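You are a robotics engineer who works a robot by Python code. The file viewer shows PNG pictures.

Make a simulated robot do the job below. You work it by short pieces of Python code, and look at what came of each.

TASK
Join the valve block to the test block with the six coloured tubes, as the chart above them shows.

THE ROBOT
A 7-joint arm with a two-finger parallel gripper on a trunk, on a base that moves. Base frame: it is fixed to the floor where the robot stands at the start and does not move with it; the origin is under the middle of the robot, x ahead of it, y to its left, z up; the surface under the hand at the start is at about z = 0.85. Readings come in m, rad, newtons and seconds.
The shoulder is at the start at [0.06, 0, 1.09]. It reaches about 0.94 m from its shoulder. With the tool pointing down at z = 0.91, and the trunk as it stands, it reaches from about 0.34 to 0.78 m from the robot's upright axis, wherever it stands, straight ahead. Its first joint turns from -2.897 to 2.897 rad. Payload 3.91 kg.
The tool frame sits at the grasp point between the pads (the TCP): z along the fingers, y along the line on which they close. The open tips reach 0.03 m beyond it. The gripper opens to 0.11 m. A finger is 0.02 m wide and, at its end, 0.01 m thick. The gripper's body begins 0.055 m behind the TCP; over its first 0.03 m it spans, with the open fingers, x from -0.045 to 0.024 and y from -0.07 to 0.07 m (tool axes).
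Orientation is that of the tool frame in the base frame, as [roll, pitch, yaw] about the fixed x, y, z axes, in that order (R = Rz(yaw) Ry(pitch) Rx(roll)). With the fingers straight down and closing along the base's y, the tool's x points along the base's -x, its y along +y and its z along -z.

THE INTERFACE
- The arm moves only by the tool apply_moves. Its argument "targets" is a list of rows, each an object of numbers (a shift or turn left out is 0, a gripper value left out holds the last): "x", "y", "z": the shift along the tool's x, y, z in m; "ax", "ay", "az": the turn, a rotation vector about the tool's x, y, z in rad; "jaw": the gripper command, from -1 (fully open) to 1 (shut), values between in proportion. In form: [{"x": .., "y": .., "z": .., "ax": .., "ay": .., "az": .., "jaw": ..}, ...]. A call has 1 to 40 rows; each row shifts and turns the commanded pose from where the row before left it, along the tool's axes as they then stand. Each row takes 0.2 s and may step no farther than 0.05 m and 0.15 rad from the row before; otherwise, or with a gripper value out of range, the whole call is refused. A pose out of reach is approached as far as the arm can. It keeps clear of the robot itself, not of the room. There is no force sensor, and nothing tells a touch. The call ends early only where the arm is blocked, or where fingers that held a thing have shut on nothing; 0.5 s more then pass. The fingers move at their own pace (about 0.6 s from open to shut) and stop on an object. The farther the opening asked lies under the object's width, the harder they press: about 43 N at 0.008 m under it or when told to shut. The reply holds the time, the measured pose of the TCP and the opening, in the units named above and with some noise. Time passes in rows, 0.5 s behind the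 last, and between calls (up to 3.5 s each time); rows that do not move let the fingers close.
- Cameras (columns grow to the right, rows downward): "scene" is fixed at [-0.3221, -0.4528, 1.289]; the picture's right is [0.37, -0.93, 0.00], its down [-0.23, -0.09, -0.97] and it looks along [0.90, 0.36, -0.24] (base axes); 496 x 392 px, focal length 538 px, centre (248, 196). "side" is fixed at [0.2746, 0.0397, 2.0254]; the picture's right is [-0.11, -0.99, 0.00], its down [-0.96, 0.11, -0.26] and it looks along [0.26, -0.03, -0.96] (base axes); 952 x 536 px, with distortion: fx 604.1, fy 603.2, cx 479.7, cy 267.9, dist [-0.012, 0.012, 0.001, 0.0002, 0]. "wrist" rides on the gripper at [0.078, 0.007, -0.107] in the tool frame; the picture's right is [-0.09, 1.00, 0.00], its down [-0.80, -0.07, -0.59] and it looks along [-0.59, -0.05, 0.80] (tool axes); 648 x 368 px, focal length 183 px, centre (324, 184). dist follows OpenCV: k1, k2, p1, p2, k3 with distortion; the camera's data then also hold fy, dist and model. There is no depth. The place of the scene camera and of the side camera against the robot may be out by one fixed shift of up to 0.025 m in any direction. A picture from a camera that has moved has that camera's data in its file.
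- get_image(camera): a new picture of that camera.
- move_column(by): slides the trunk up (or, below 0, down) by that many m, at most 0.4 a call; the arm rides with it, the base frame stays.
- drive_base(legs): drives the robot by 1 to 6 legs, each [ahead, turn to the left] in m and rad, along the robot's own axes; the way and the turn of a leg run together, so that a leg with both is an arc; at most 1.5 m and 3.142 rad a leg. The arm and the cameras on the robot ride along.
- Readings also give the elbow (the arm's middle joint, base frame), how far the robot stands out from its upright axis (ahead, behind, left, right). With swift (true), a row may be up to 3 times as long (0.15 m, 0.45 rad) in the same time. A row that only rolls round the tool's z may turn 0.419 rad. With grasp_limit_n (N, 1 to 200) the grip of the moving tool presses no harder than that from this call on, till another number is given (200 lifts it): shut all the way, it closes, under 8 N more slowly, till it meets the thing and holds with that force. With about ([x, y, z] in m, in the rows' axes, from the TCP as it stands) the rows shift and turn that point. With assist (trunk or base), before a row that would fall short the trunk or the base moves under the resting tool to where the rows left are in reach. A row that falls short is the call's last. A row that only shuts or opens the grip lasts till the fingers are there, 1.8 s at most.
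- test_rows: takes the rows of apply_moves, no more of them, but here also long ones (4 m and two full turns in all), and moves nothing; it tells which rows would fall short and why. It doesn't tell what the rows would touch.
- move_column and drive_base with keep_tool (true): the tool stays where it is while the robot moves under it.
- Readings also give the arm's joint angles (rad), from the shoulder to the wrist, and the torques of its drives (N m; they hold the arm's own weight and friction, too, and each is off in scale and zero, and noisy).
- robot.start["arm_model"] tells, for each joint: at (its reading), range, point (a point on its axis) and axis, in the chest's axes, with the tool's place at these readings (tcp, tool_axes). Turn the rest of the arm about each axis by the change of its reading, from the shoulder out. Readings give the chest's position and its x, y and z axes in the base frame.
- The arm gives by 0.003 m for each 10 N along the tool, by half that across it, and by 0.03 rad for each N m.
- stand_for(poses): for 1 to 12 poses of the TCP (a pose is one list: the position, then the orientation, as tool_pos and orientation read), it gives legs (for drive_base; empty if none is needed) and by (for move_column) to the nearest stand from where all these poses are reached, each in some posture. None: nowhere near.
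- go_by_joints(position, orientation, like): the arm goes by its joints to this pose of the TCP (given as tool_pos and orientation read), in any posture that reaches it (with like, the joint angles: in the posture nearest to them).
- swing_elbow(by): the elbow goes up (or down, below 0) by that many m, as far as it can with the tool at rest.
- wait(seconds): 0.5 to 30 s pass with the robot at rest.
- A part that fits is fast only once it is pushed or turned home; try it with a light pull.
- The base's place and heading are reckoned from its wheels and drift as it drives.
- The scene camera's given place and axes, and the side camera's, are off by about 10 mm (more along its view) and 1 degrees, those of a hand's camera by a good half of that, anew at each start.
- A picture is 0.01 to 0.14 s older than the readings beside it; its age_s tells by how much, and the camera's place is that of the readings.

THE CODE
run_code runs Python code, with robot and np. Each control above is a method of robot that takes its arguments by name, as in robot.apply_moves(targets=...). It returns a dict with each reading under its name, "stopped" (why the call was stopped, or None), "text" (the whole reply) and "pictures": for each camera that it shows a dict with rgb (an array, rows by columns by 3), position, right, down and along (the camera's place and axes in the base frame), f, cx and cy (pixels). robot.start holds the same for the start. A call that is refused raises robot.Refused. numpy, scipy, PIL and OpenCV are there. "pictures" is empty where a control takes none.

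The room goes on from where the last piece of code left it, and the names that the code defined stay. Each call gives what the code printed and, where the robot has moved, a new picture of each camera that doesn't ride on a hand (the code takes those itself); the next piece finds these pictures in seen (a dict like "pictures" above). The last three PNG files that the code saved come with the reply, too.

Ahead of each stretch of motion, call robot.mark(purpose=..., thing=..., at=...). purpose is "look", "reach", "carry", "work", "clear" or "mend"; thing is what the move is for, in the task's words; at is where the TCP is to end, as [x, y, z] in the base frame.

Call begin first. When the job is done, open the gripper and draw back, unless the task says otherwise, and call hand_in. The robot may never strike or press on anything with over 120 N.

Request:
begin()

```text
The code runs in /workdir/runs/start0.
t: 0.0
tool_pos: [0.2837, -0.2136, 1.2813]
orientation: [3.141, 0.0, 3.142]
width: 0.1103
joint angles: [-0.684, -0.529, -0.92, 1.841, -0.414, 1.634, -0.192]
joint torques: [0.37, 4.81, 4.31, -7.18, 0.07, 0.01, -0.08]
elbow: [-0.0537, -0.1339, 1.4294]
trunk travel left (down, up): [-0.535, 0.075]
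robot x, y, heading: [0.0029, 0.0003, 0.0]
stands out: [0.329, 0.25, 0.258, 0.283]
chest position: [-0.0009, 0.0, 1.0893]
chest axes: [[1.0, 0.0, 0.0], [0.0, 1.0, 0.0], [0.0, 0.0, 1.0]]
at 0 s; pictures: scene, side
```

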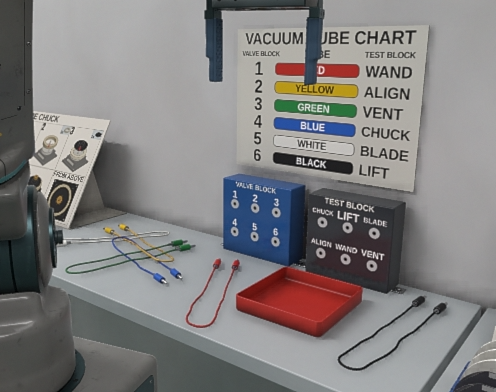

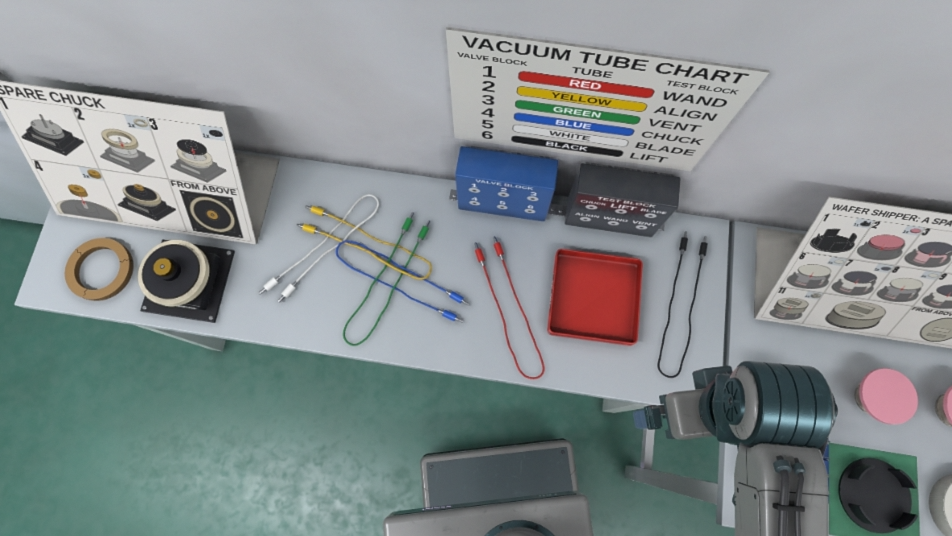

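```python
from PIL import Image
import cv2, json
s=robot.start
print({k:(v if k not in('pictures',) else None) for k,v in s.items()})
for c,p in s['pictures'].items():
    print(c,{k:v for k,v in p.items() if k!='rgb'})
w=robot.get_image(camera='wrist')
print({k:v for k,v in w['pictures']['wrist'].items() if k!='rgb'})
def up(rgb,box,k,name):
    im=Image.fromarray(np.asarray(rgb).astype(np.uint8)).crop(box)
    im=im.resize((int(im.width*k),int(im.height*k)),Image.LANCZOS); im.save(name)
up(w['pictures']['wrist']['rgb'],(0,0,648,368),2,'w.png')
up(s['pictures']['side']['rgb'],(240,130,740,400),3,'side.png')
up(s['pictures']['scene']['rgb'],(200,10,460,320),4,'scene.png')
```

```text
{'stopped': None, 'text': 't: 0.0\ntool_pos: [0.2837, -0.2136, 1.2813]\norientation: [3.141, 0.0, 3.142]\nwidth: 0.1103\njoint angles: [-0.684, -0.529, -0.92, 1.841, -0.414, 1.634, -0.192]\njoint torques: [0.37, 4.81, 4.31, -7.18, 0.07, 0.01, -0.08]\nelbow: [-0.0537, -0.1339, 1.4294]\ntrunk travel left (down, up): [-0.535, 0.075]\nrobot x, y, heading: [0.0029, 0.0003, 0.0]\nstands out: [0.329, 0.25, 0.258, 0.283]\nchest position: [-0.0009, 0.0, 1.0893]\nchest axes: [[1.0, 0.0, 0.0], [0.0, 1.0, 0.0], [0.0, 0.0, 1.0]]', 't': 0.0, 'tool_pos': [0.2837, -0.2136, 1.2813], 'orientation': [3.141, 0.0, 3.142], 'width': 0.1103, 'joint angles': [-0.684, -0.529, -0.92, 1.841, -0.414, 1.634, -0.192], 'joint torques': [0.37, 4.81, 4.31, -7.18, 0.07, 0.01, -0.08], 'elbow': [-0.0537, -0.1339, 1.4294], 'trunk travel left (down, up)': [-0.535, 0.075], 'robot x, y, heading': [0.0029, 0.0003, 0.0], 'stands out': [0.329, 0.25, 0.258, 0.283], 'chest position': [-0.0009, 0.0, 1.0893], 'chest axes': [[1.0, 0.0, 0.0], [0.0, 1.0, 0.0], [0.0, 0.0, 1.0]], 'pictures': None, 'arm_model': {'at': [-0.68365, -0.52883, -0.92066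, 1.84132, -0.41399, 1.6345, -0.19268], 'range': [[-2.86234, 2.86234], [-1.46608, 2.05949], [-2.56563, 2.56563], [0.03491, 2.56563], [-2.86234, 2.86234], [-2.00713, 2.00713], [-3.00197, 3.00197]], 'point': [[0.06, 0.0, -0.1599], [0.06, 0.0, 0.0001], [0.0154, -0.0363, 0.0985], [-0.0543, -0.1319, 0.3397], [0.0503, -0.1678, 0.3814], [0.2835, -0.2134, 0.3965], [0.2834, -0.2134, 0.3265]], 'axis': [[0.0, 0.0, -1.0], [-0.6316, 0.7753, 0.0], [-0.3911, -0.3186, 0.8634], [0.1505, 0.9034, 0.4015], [0.9795, -0.1914, 0.0635], [0.1918, 0.9814, 0.0], [-0.0001, 0.0001, -1.0]], 'slides': [False, False, False, False, False, False, False], 'tcp': [0.2834, -0.2134, 0.1915], 'tool_axes': [[-1.0, 0.0002, 0.0001], [0.0002, 1.0, 0.0001], [-0.0001, 0.0001, -1.0]]}}
scene {'position': array([-0.3221, -0.4528,  1.289 ]), 'right': array([ 0.3699, -0.9291,  0.    ]), 'down': array([-0.227 , -0.0904, -0.9697]), 'along': array([ 0.9009,  0.3587, -0.2443]), 'f': 538.5, 'cx': 248.0, 'cy': 196.0, 'age_s': 0.048}
wrist {'position': array([ 0.2066, -0.207 ,  1.3878]), 'right': array([0.0892, 0.996 , 0.0012]), 'down': array([ 0.8017, -0.0726,  0.5932]), 'along': array([ 0.591 , -0.052 , -0.8051]), 'f': 182.9, 'cx': 324.0, 'cy': 184.0, 'age_s': 0.029}
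side {'position': array([0.2746, 0.0397, 2.0254]), 'right': array([-0.1128, -0.9936,  0.    ]), 'down': array([-0.9582,  0.1087, -0.2646]), 'along': array([ 0.2629, -0.0298, -0.9644]), 'f': 604.1, 'cx': 479.7, 'cy': 267.9, 'fy': 603.2, 'dist': array([-0.012 ,  0.012 ,  0.001 ,  0.0002,  0.    ]), 'model': 'radial', 'age_s': 0.046}
{'position': array([ 0.2066, -0.207 ,  1.3878]), 'right': array([0.0892, 0.996 , 0.0012]), 'down': array([ 0.8017, -0.0726,  0.5932]), 'along': array([ 0.591 , -0.052 , -0.8051]), 'f': 182.9, 'cx': 324.0, 'cy': 184.0, 'age_s': 0.029}
at 0 s; pictures: w.png, side.png, scene.png
```

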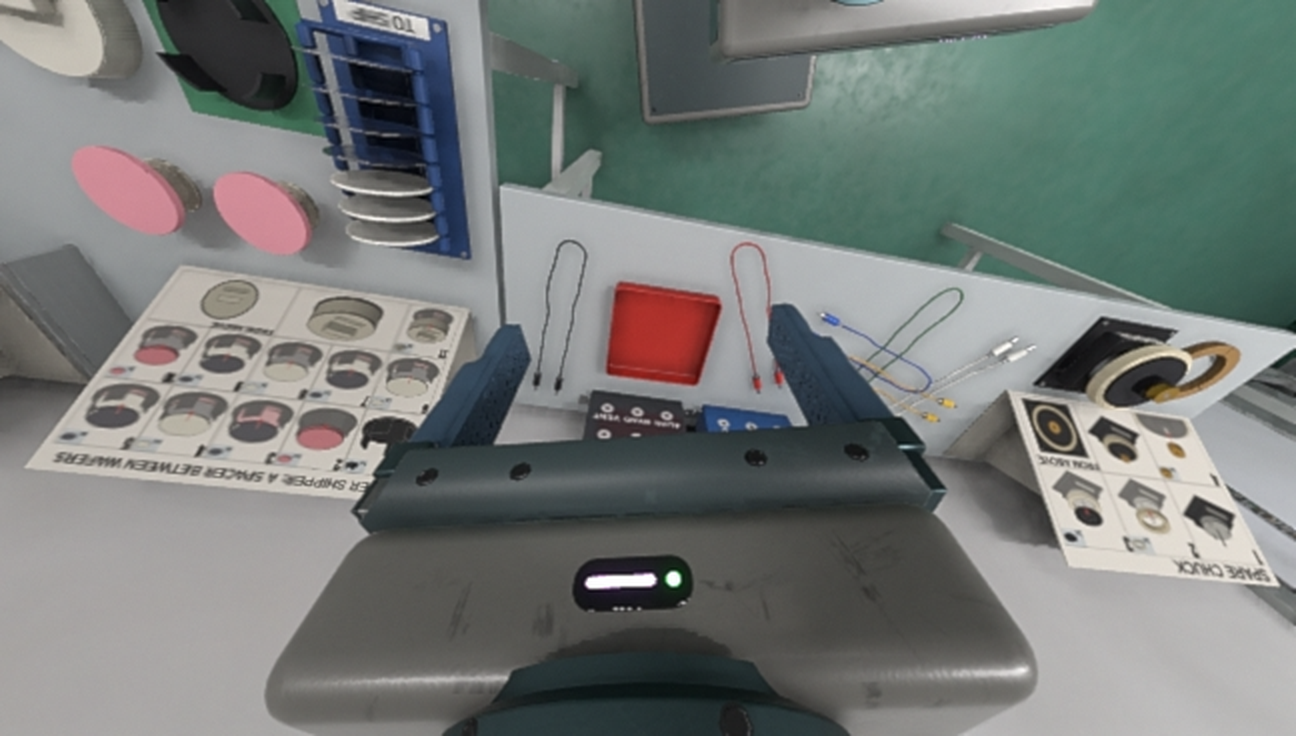

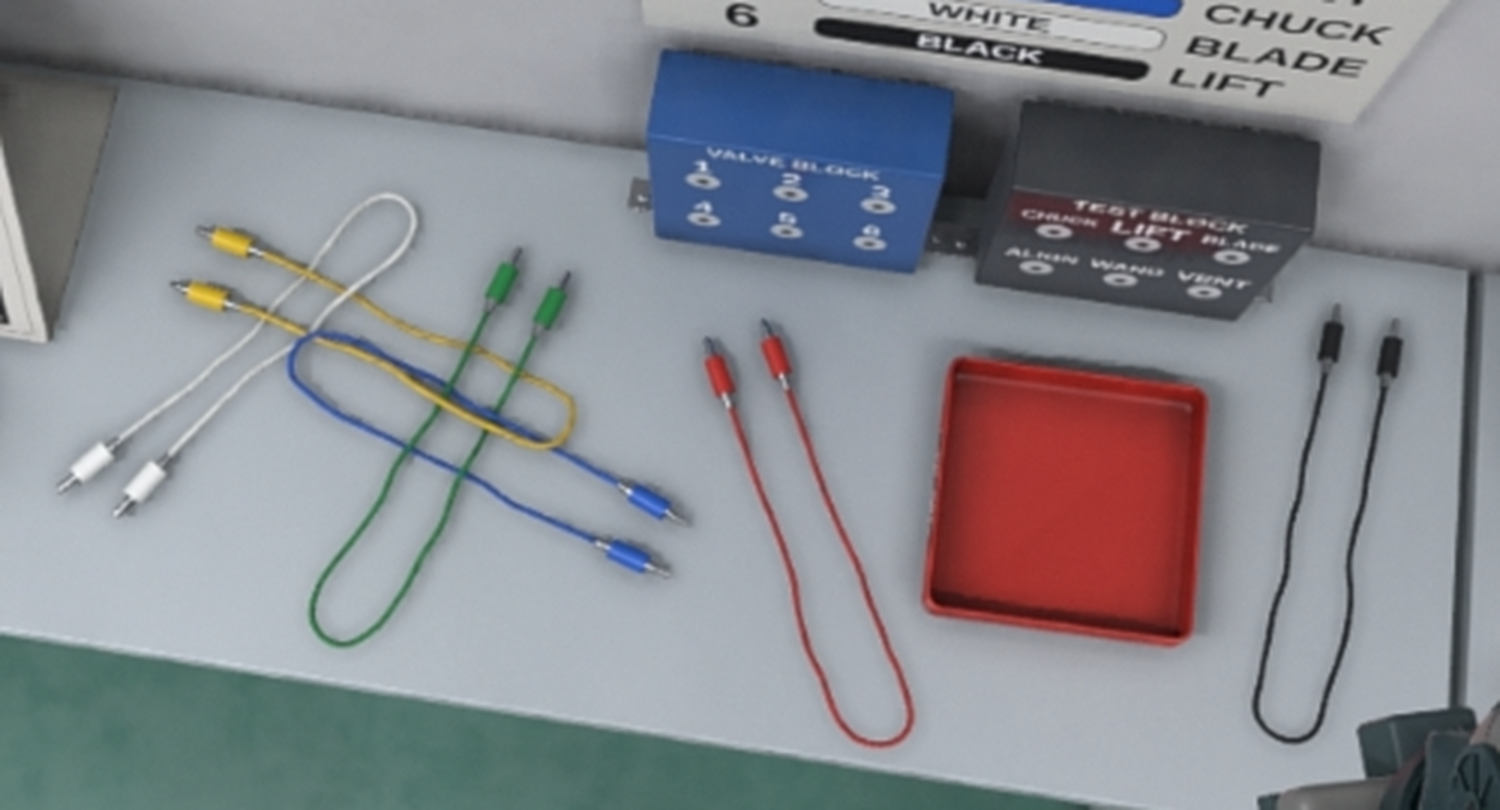

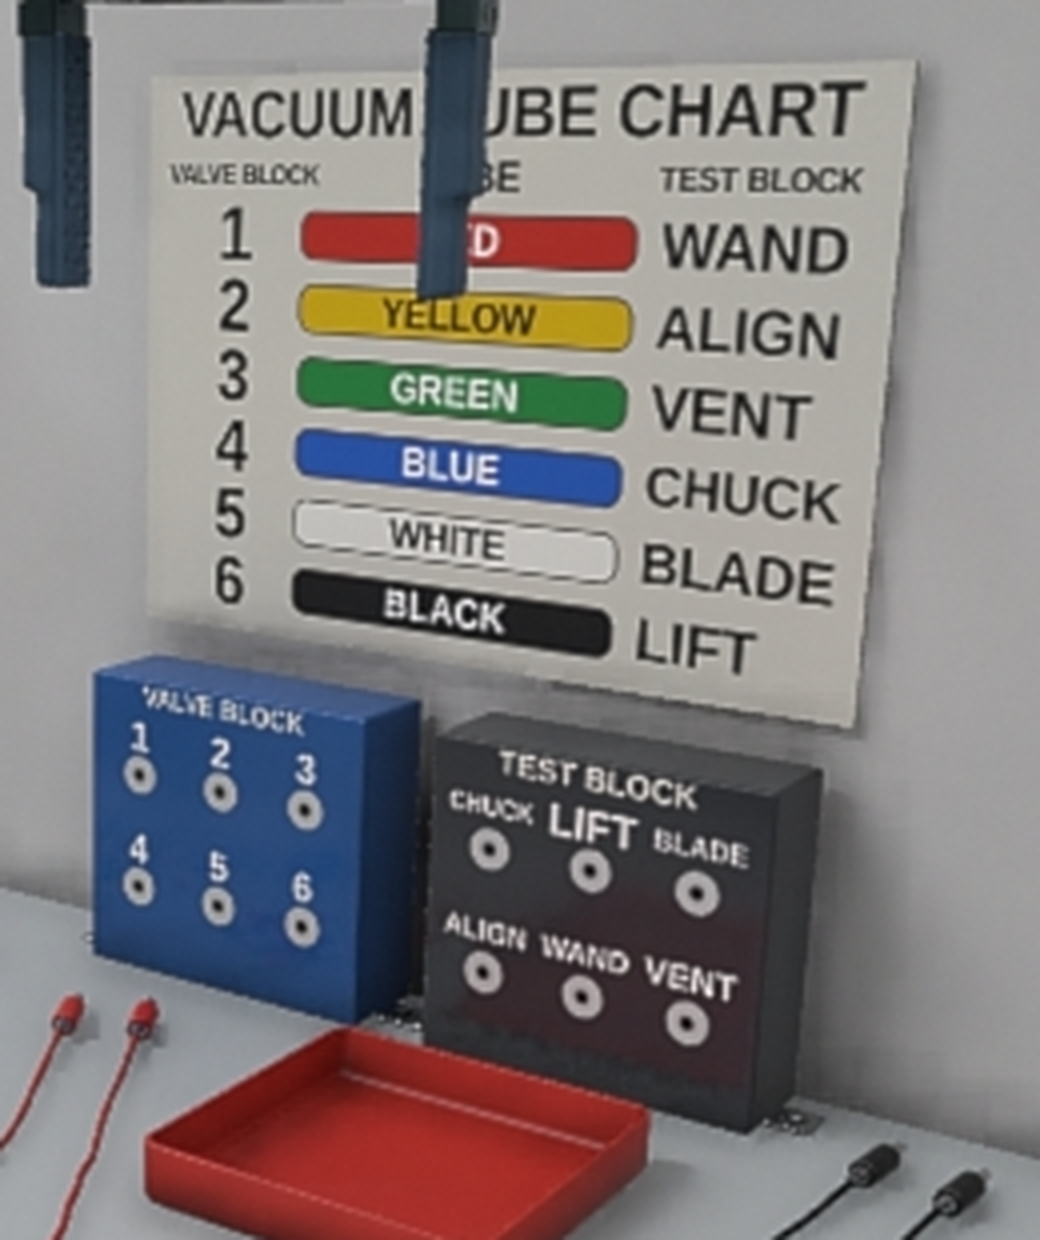

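```python
from scipy.spatial.transform import Rotation as Rot
from scipy.optimize import least_squares
np.set_printoptions(precision=4,suppress=True,linewidth=160)
def camR(p):
    R=np.array([p['right'],p['down'],p['along']],float).T
    u,_,vt=np.linalg.svd(R); return u@vt
def Kd(p):
    return np.array([[p['f'],0,p['cx']],[0,p.get('fy',p['f']),p['cy']],[0,0,1.]]), np.array(p.get('dist',np.zeros(5)),float)
def ray(p,uv):
    K,d=Kd(p); x=cv2.undistortPoints(np.array([[uv]],float),K,d)[0,0]
    v=camR(p)@np.array([x[0],x[1],1.]); return np.array(p['position'],float),v/np.linalg.norm(v)
def proj(p,X):
    K,d=Kd(p); X=np.atleast_2d(np.array(X,float)); Xc=(X-p['position'])@camR(p)
    return cv2.projectPoints(Xc,np.zeros(3),np.zeros(3),K,d)[0].reshape(-1,2)
def onz(p,uv,z):
    o,v=ray(p,uv); return o+v*(z-o[2])/v[2]
def tri(obs):
    A=np.zeros((3,3));b=np.zeros(3);rs=[ray(p,uv) for p,uv in obs]
    for o,v in rs:
        M=np.eye(3)-np.outer(v,v);A+=M;b+=M@o
    X=np.linalg.solve(A,b); return X,[float(np.linalg.norm(np.cross(X-o,v))) for o,v in rs]
def avg(cam,n=6):
    rs=[robot.get_image(camera=cam) for _ in range(n)]
    p=dict(rs[-1]['pictures'][cam]); p['rgb']=np.mean([r['pictures'][cam]['rgb'] for r in rs],0)
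    for k in('position','right','down','along'): p[k]=np.mean([r['pictures'][cam][k] for r in rs],0)
    p['r']={k:v for k,v in rs[-1].items() if k!='pictures'}
    return p
SC=avg('scene');SI=avg('side');W0=avg('wrist')
print(W0['r'])
names=['1','2','3','4','5','6','CHUCK','LIFT','BLADE','ALIGN','WAND','VENT']
sc=[(140,775),(220,792),(305,810),(138,887),(218,906),(301,927),(489,849),(590,870),(697,893),(483,972),(582,997),(687,1024)]
si=[(703,181),(790,193),(877,206),(703,219),(786,231),(870,243),(1053,232),(1142,245),(1232,258),(1036,267),(1120,280),(1205,292)]
sc=[(200+(u+.5)/4-.5,10+(v+.5)/4-.5) for u,v in sc]; si=[(240+(u+.5)/3-.5,130+(v+.5)/3-.5) for u,v in si]
for n,a,b in zip(names,sc,si): print(n,*tri([(SC,a),(SI,b)]))
S=lambda u,v:(240+(u+.5)/3-.5,130+(v+.5)/3-.5)
C=lambda u,v:(200+(u+.5)/4-.5,10+(v+.5)/4-.5)
for n,a,b in [('vb bl',(95,953),(655,237)),('vb br',(355,1020),(914,272)),('vb tl',(95,672),(648,135)),('vb tr',(364,720),(945,178)),('tb br',(750,1131),(1236,319)),('tb tr',(779,797),(1316,232)),('tb back',(823,768),(1320,143)),('blk1',(875,1165),(1331,342)),('blk2',(960,1192),(1390,357)),('red1',(68,1012),(719,374)),('red2',(143,1016),(775,356))]:
    print(n,*tri([(SC,C(*a)),(SI,S(*b))]))
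up(SI['rgb'],(250,180,480,360),6,'side.png')
up(SC['rgb'],(50,210,260,335),7,'scene.png')
up(W0['rgb'],(390,130,530,225),9,'w.png')
```

```text
{'stopped': None, 'text': 'taken', 'taken': ''}
1 [ 0.7105 -0.0042  0.9876] [0.006097048215487386, 0.006097048215487228]
2 [ 0.6965 -0.0563  0.9869] [0.005735672060119003, 0.00573567206011914]
3 [ 0.6821 -0.1085  0.9862] [0.005701663971826214, 0.005701663971826239]
4 [ 0.7102 -0.0031  0.9242] [0.0056253456898783544, 0.005625345689878269]
5 [ 0.6958 -0.0558  0.9241] [0.005581860593913402, 0.005581860593913527]
6 [ 0.6811 -0.1083  0.9237] [0.004881556238365229, 0.004881556238365253]
CHUCK [ 0.6528 -0.2129  0.9854] [0.004935689857179312, 0.004935689857179273]
LIFT [ 0.638  -0.2653  0.9853] [0.004468128155613838, 0.004468128155613807]
BLADE [ 0.6231 -0.3178  0.9851] [0.003628968961000348, 0.0036289689610004986]
ALIGN [ 0.6526 -0.2125  0.9228] [0.004483580575243357, 0.004483580575243389]
WAND [ 0.6376 -0.2648  0.9225] [0.004120073898240985, 0.004120073898241009]
VENT [ 0.6231 -0.3172  0.9221] [0.0032755686881486986, 0.0032755686881486452]
vb bl [0.7193 0.0282 0.8787] [0.006449873145140953, 0.006449873145141129]
vb br [ 0.6734 -0.1407  0.8798] [0.005037725973215046, 0.0050377259732151385]
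vb tl [0.7214 0.0268 1.0399] [0.0060995198442818305, 0.00609951984428195]
vb tr [ 0.6742 -0.1425  1.0385] [0.004702774687318806, 0.004702774687318923]
tb br [ 0.6161 -0.349   0.8771] [0.0035382784458647424, 0.0035382784458646553]
tb tr [ 0.6165 -0.352   1.0355] [0.0030780660012767495, 0.0030780660012767573]
tb back [ 0.6711 -0.3651  1.0366] [0.002922946143564706, 0.002922946143564757]
blk1 [ 0.5916 -0.4063  0.8813] [0.0025549552245147248, 0.002554955224514697]
blk2 [ 0.5766 -0.4424  0.8818] [0.002130651179828485, 0.0021306511798285946]
red1 [ 0.6164 -0.0033  0.8851] [0.006159491317804249, 0.006159491317804225]
red2 [ 0.6244 -0.0416  0.8854] [0.006323902713493503, 0.0063239027134935595]
at 0 s; pictures: side.png, scene.png, w.png
```

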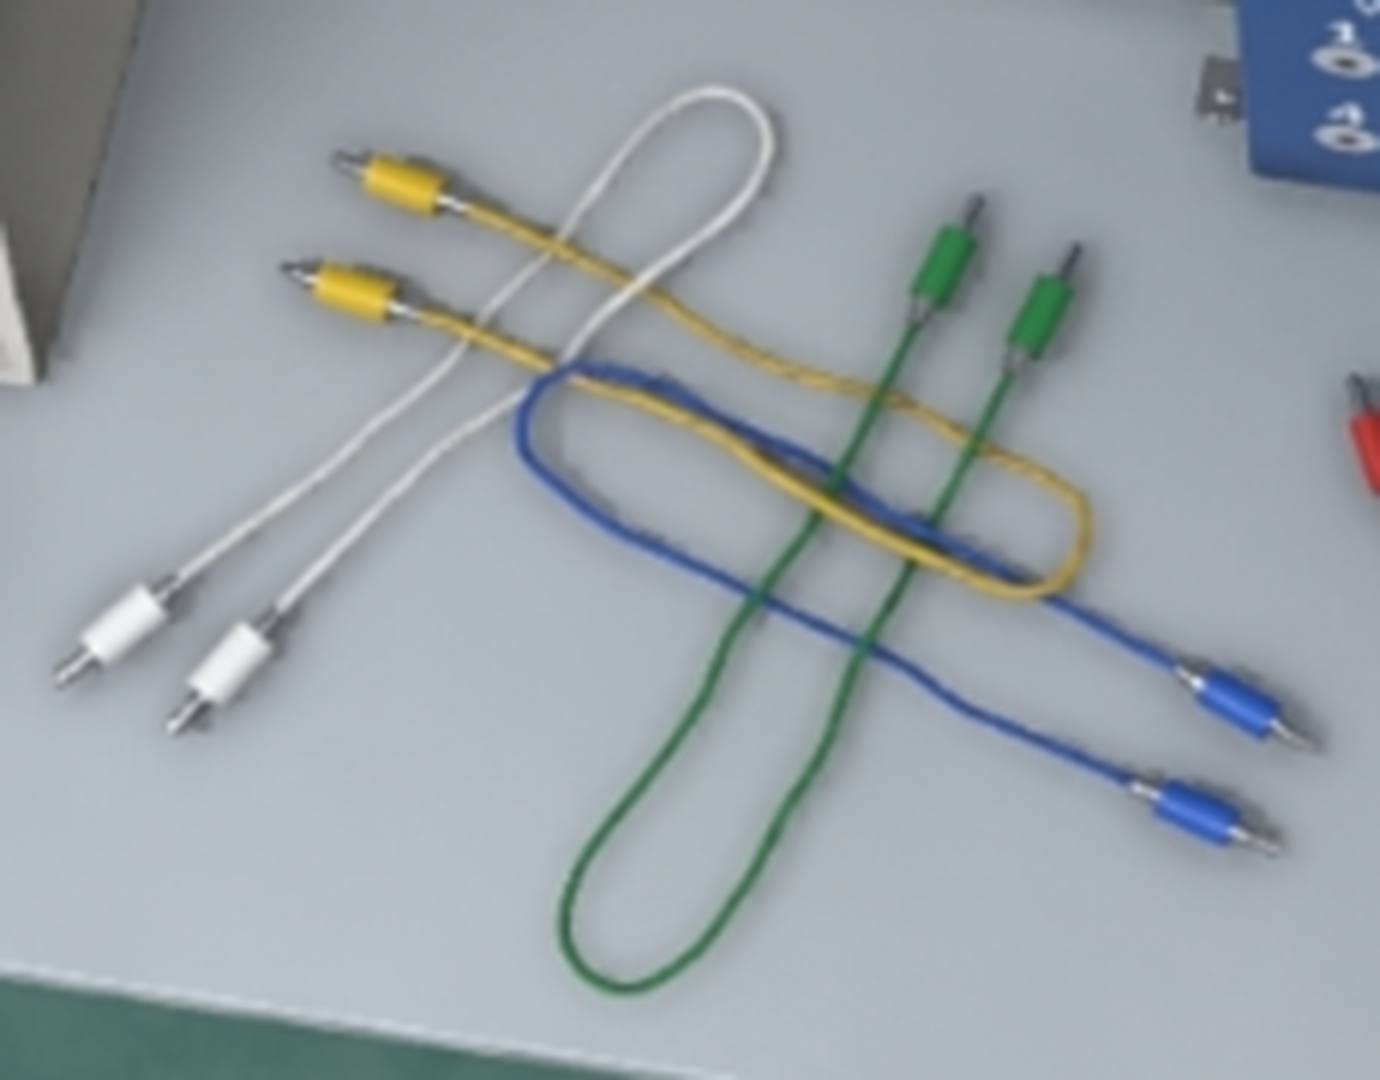

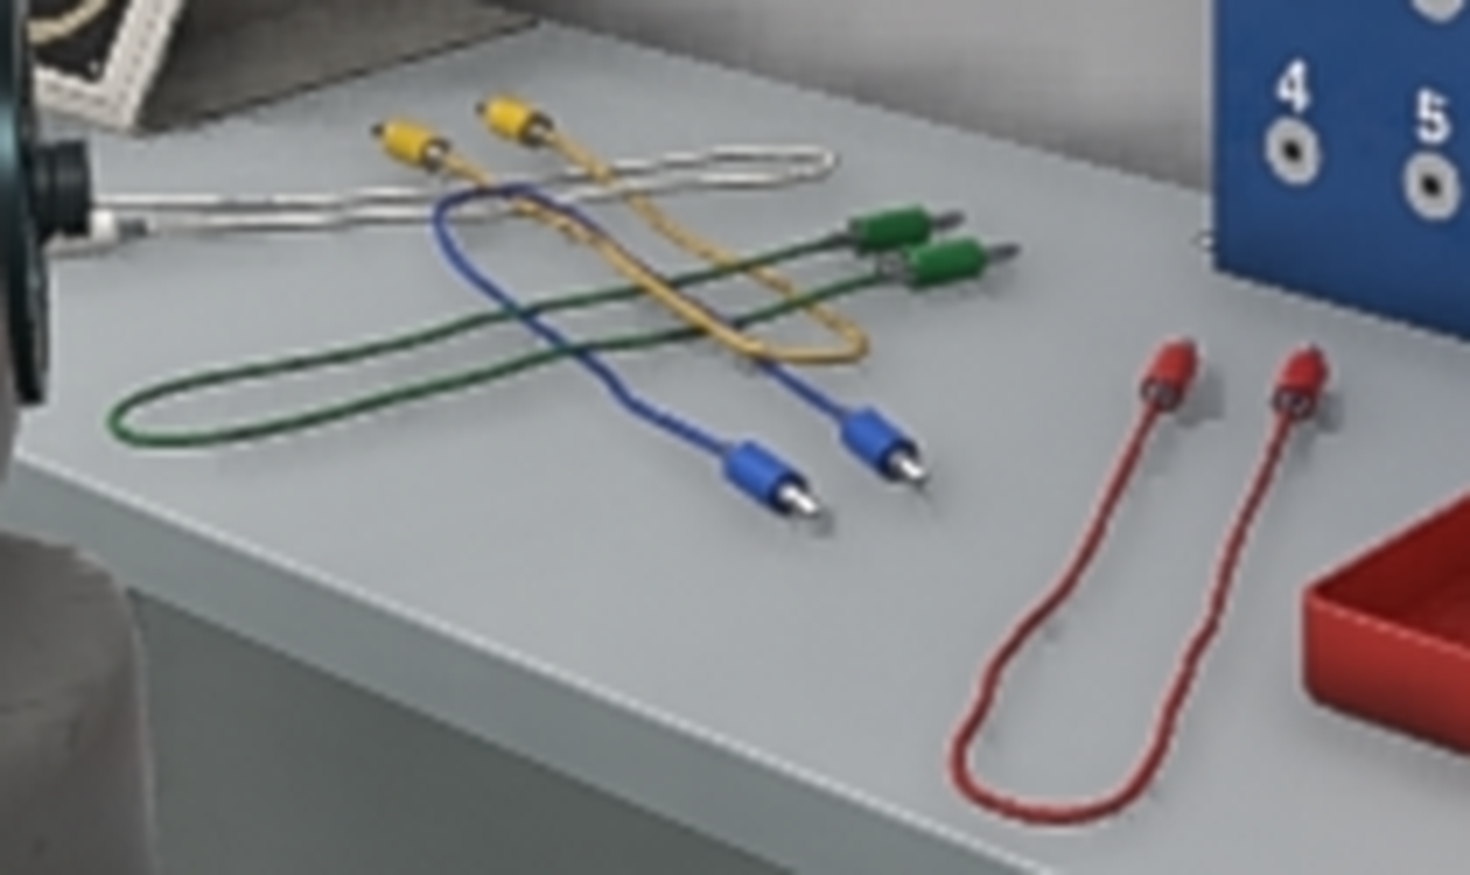

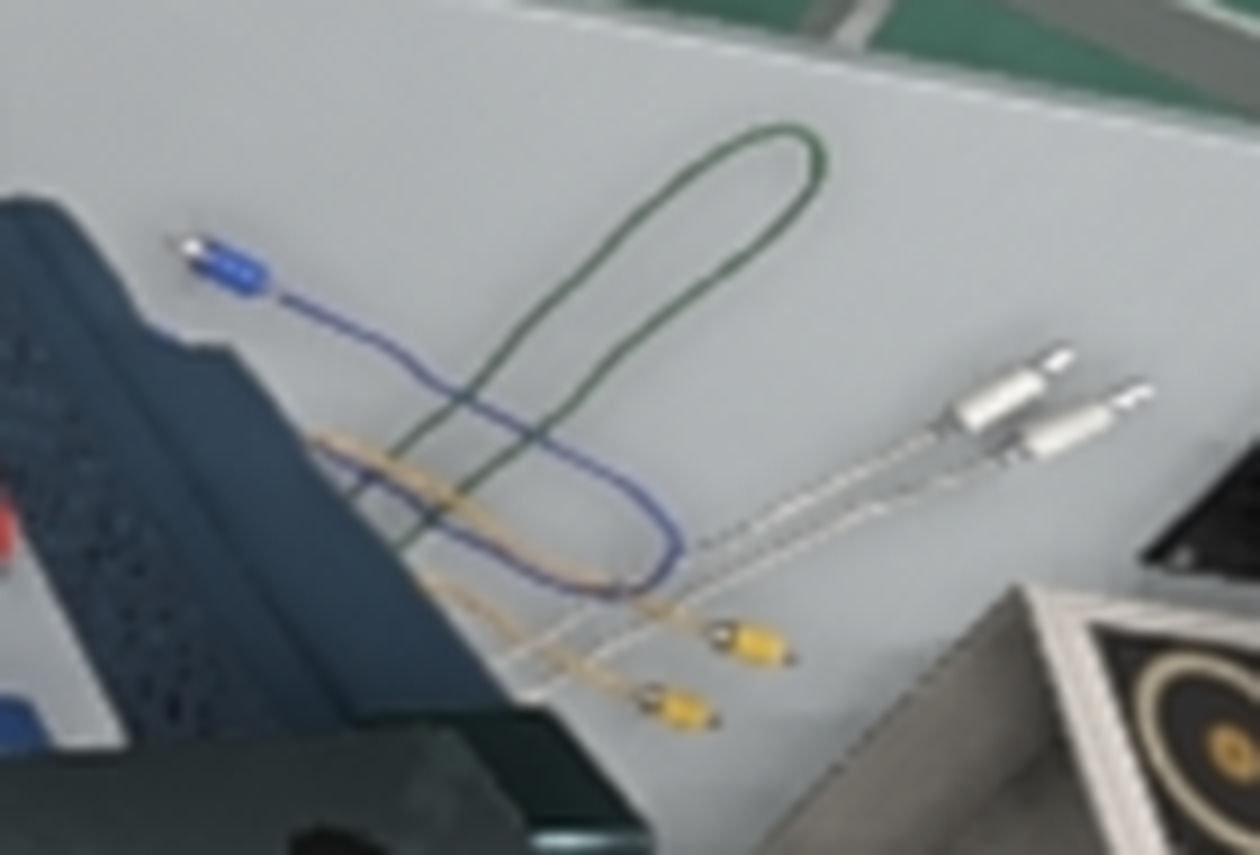

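```python
import time
t=time.time()
SI=avg('side',16);SC=avg('scene',16);W0=avg('wrist',12)
print(time.time()-t)
def sharp(rgb,a=1.0,s=1.0):
    f=np.asarray(rgb,np.float32); return np.clip(f+a*(f-cv2.GaussianBlur(f,(0,0),s)),0,255)
up(sharp(SI['rgb']),(315,205,440,300),11,'side.png')
up(sharp(SC['rgb']),(100,220,190,275),15,'scene.png')
up(sharp(SI['rgb']),(600,330,860,536),5,'w.png')
```

```text
18.79408836364746
at 0 s; pictures: side.png, scene.png, w.png
```

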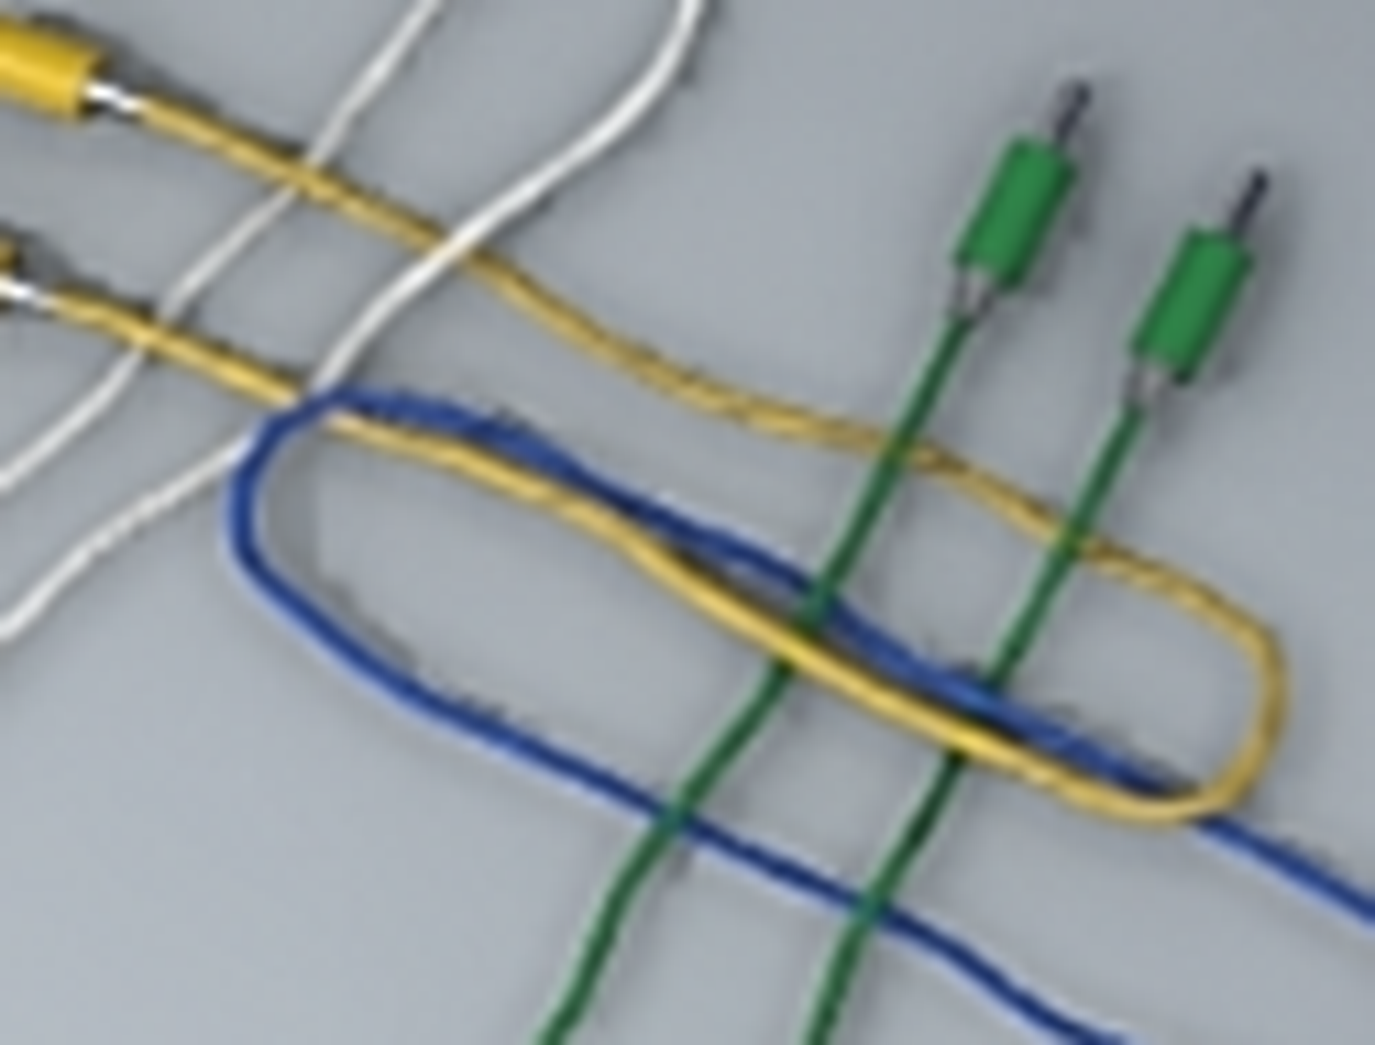

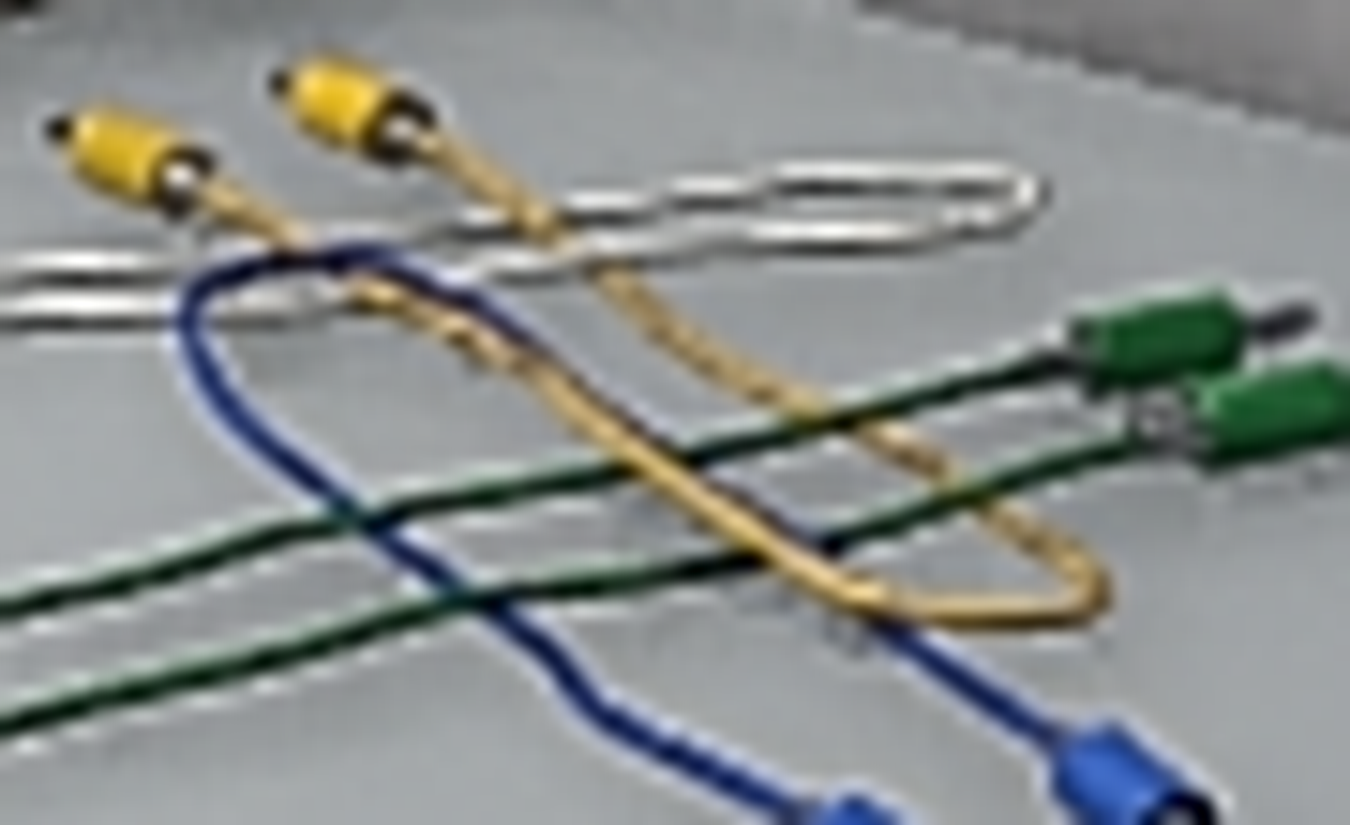

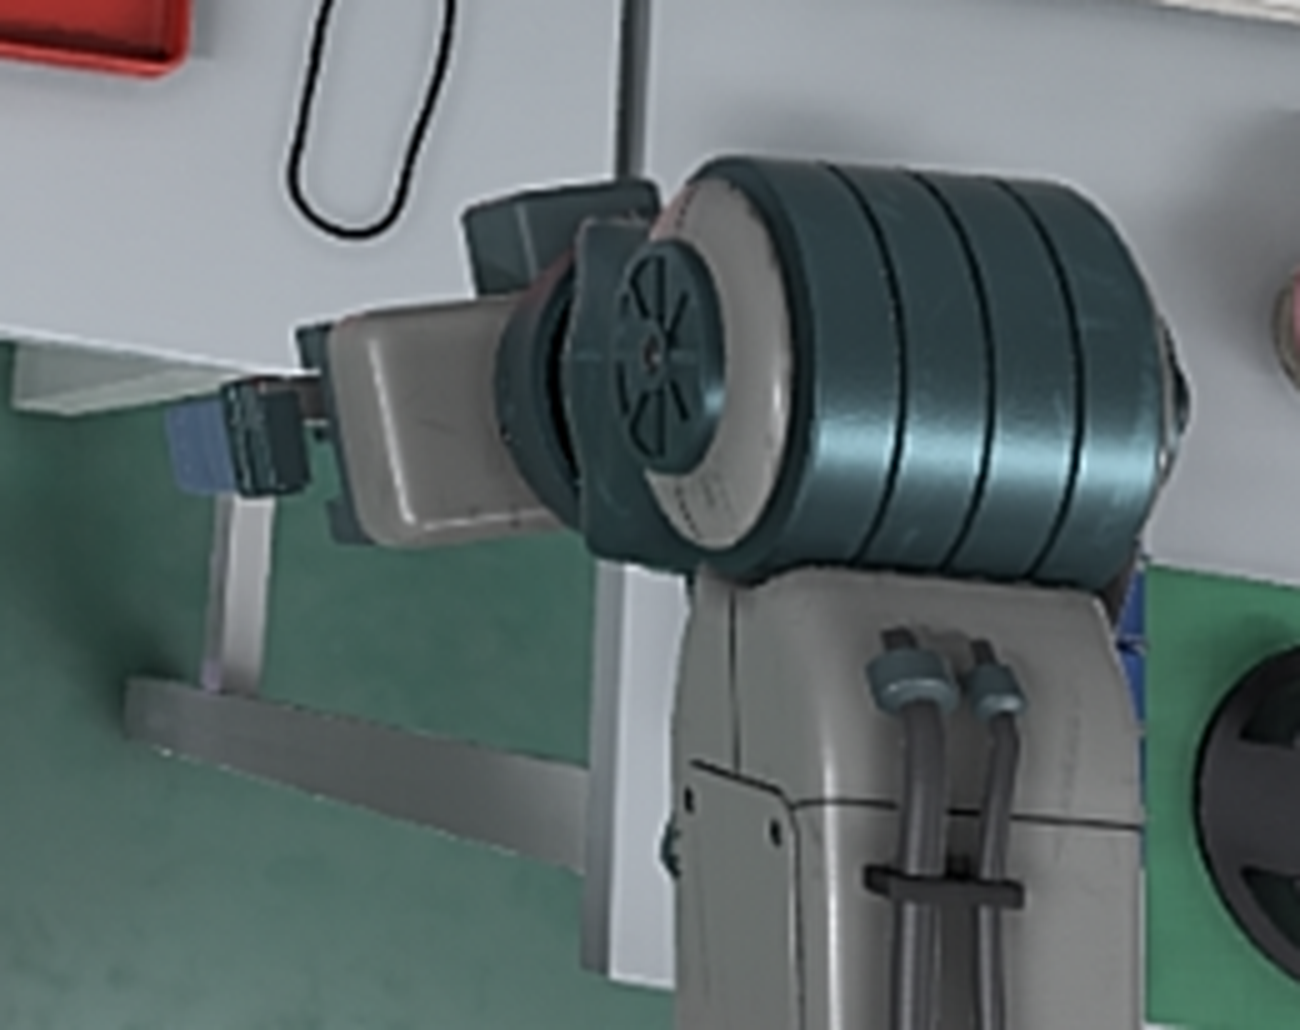

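```python
from PIL import ImageDraw
def zoom(p,box,k,name,pts=None,grid=10,sh=0.5,gain=1.0,lines=None):
    rgb=p['rgb'] if isinstance(p,dict) else p
    f=sharp(rgb,sh)
    if gain!=1: f=255*(f/255)**(1/gain)
    box=[int(round(b)) for b in box]
    im=Image.fromarray(f.astype(np.uint8)).crop(box)
    im=im.resize((int(im.width*k),int(im.height*k)),Image.BICUBIC); d=ImageDraw.Draw(im)
    T=lambda u,v:((u-box[0]+.5)*k-.5,(v-box[1]+.5)*k-.5)
    if lines is not None:
        for L in lines: d.line([T(*q) for q in L],fill=(0,255,255))
    if pts is not None:
        for u,v in pts:
            x,y=T(u,v); d.line([x-4,y,x+4,y],fill=(255,0,255)); d.line([x,y-4,x,y+4],fill=(255,0,255))
    if name: im.save(name)
    return im
def UZ(box,k): return lambda u,v:(box[0]+(u+.5)/k-.5,box[1]+(v+.5)/k-.5)
zoom(W0,(235,80,425,230),8,'w.png')
zoom(SI,(440,200,740,420),5,'side.png')
zoom(SC,(176,230,496,392),5,'scene.png')
```

```text
at 0 s; pictures: w.png, side.png, scene.png
```

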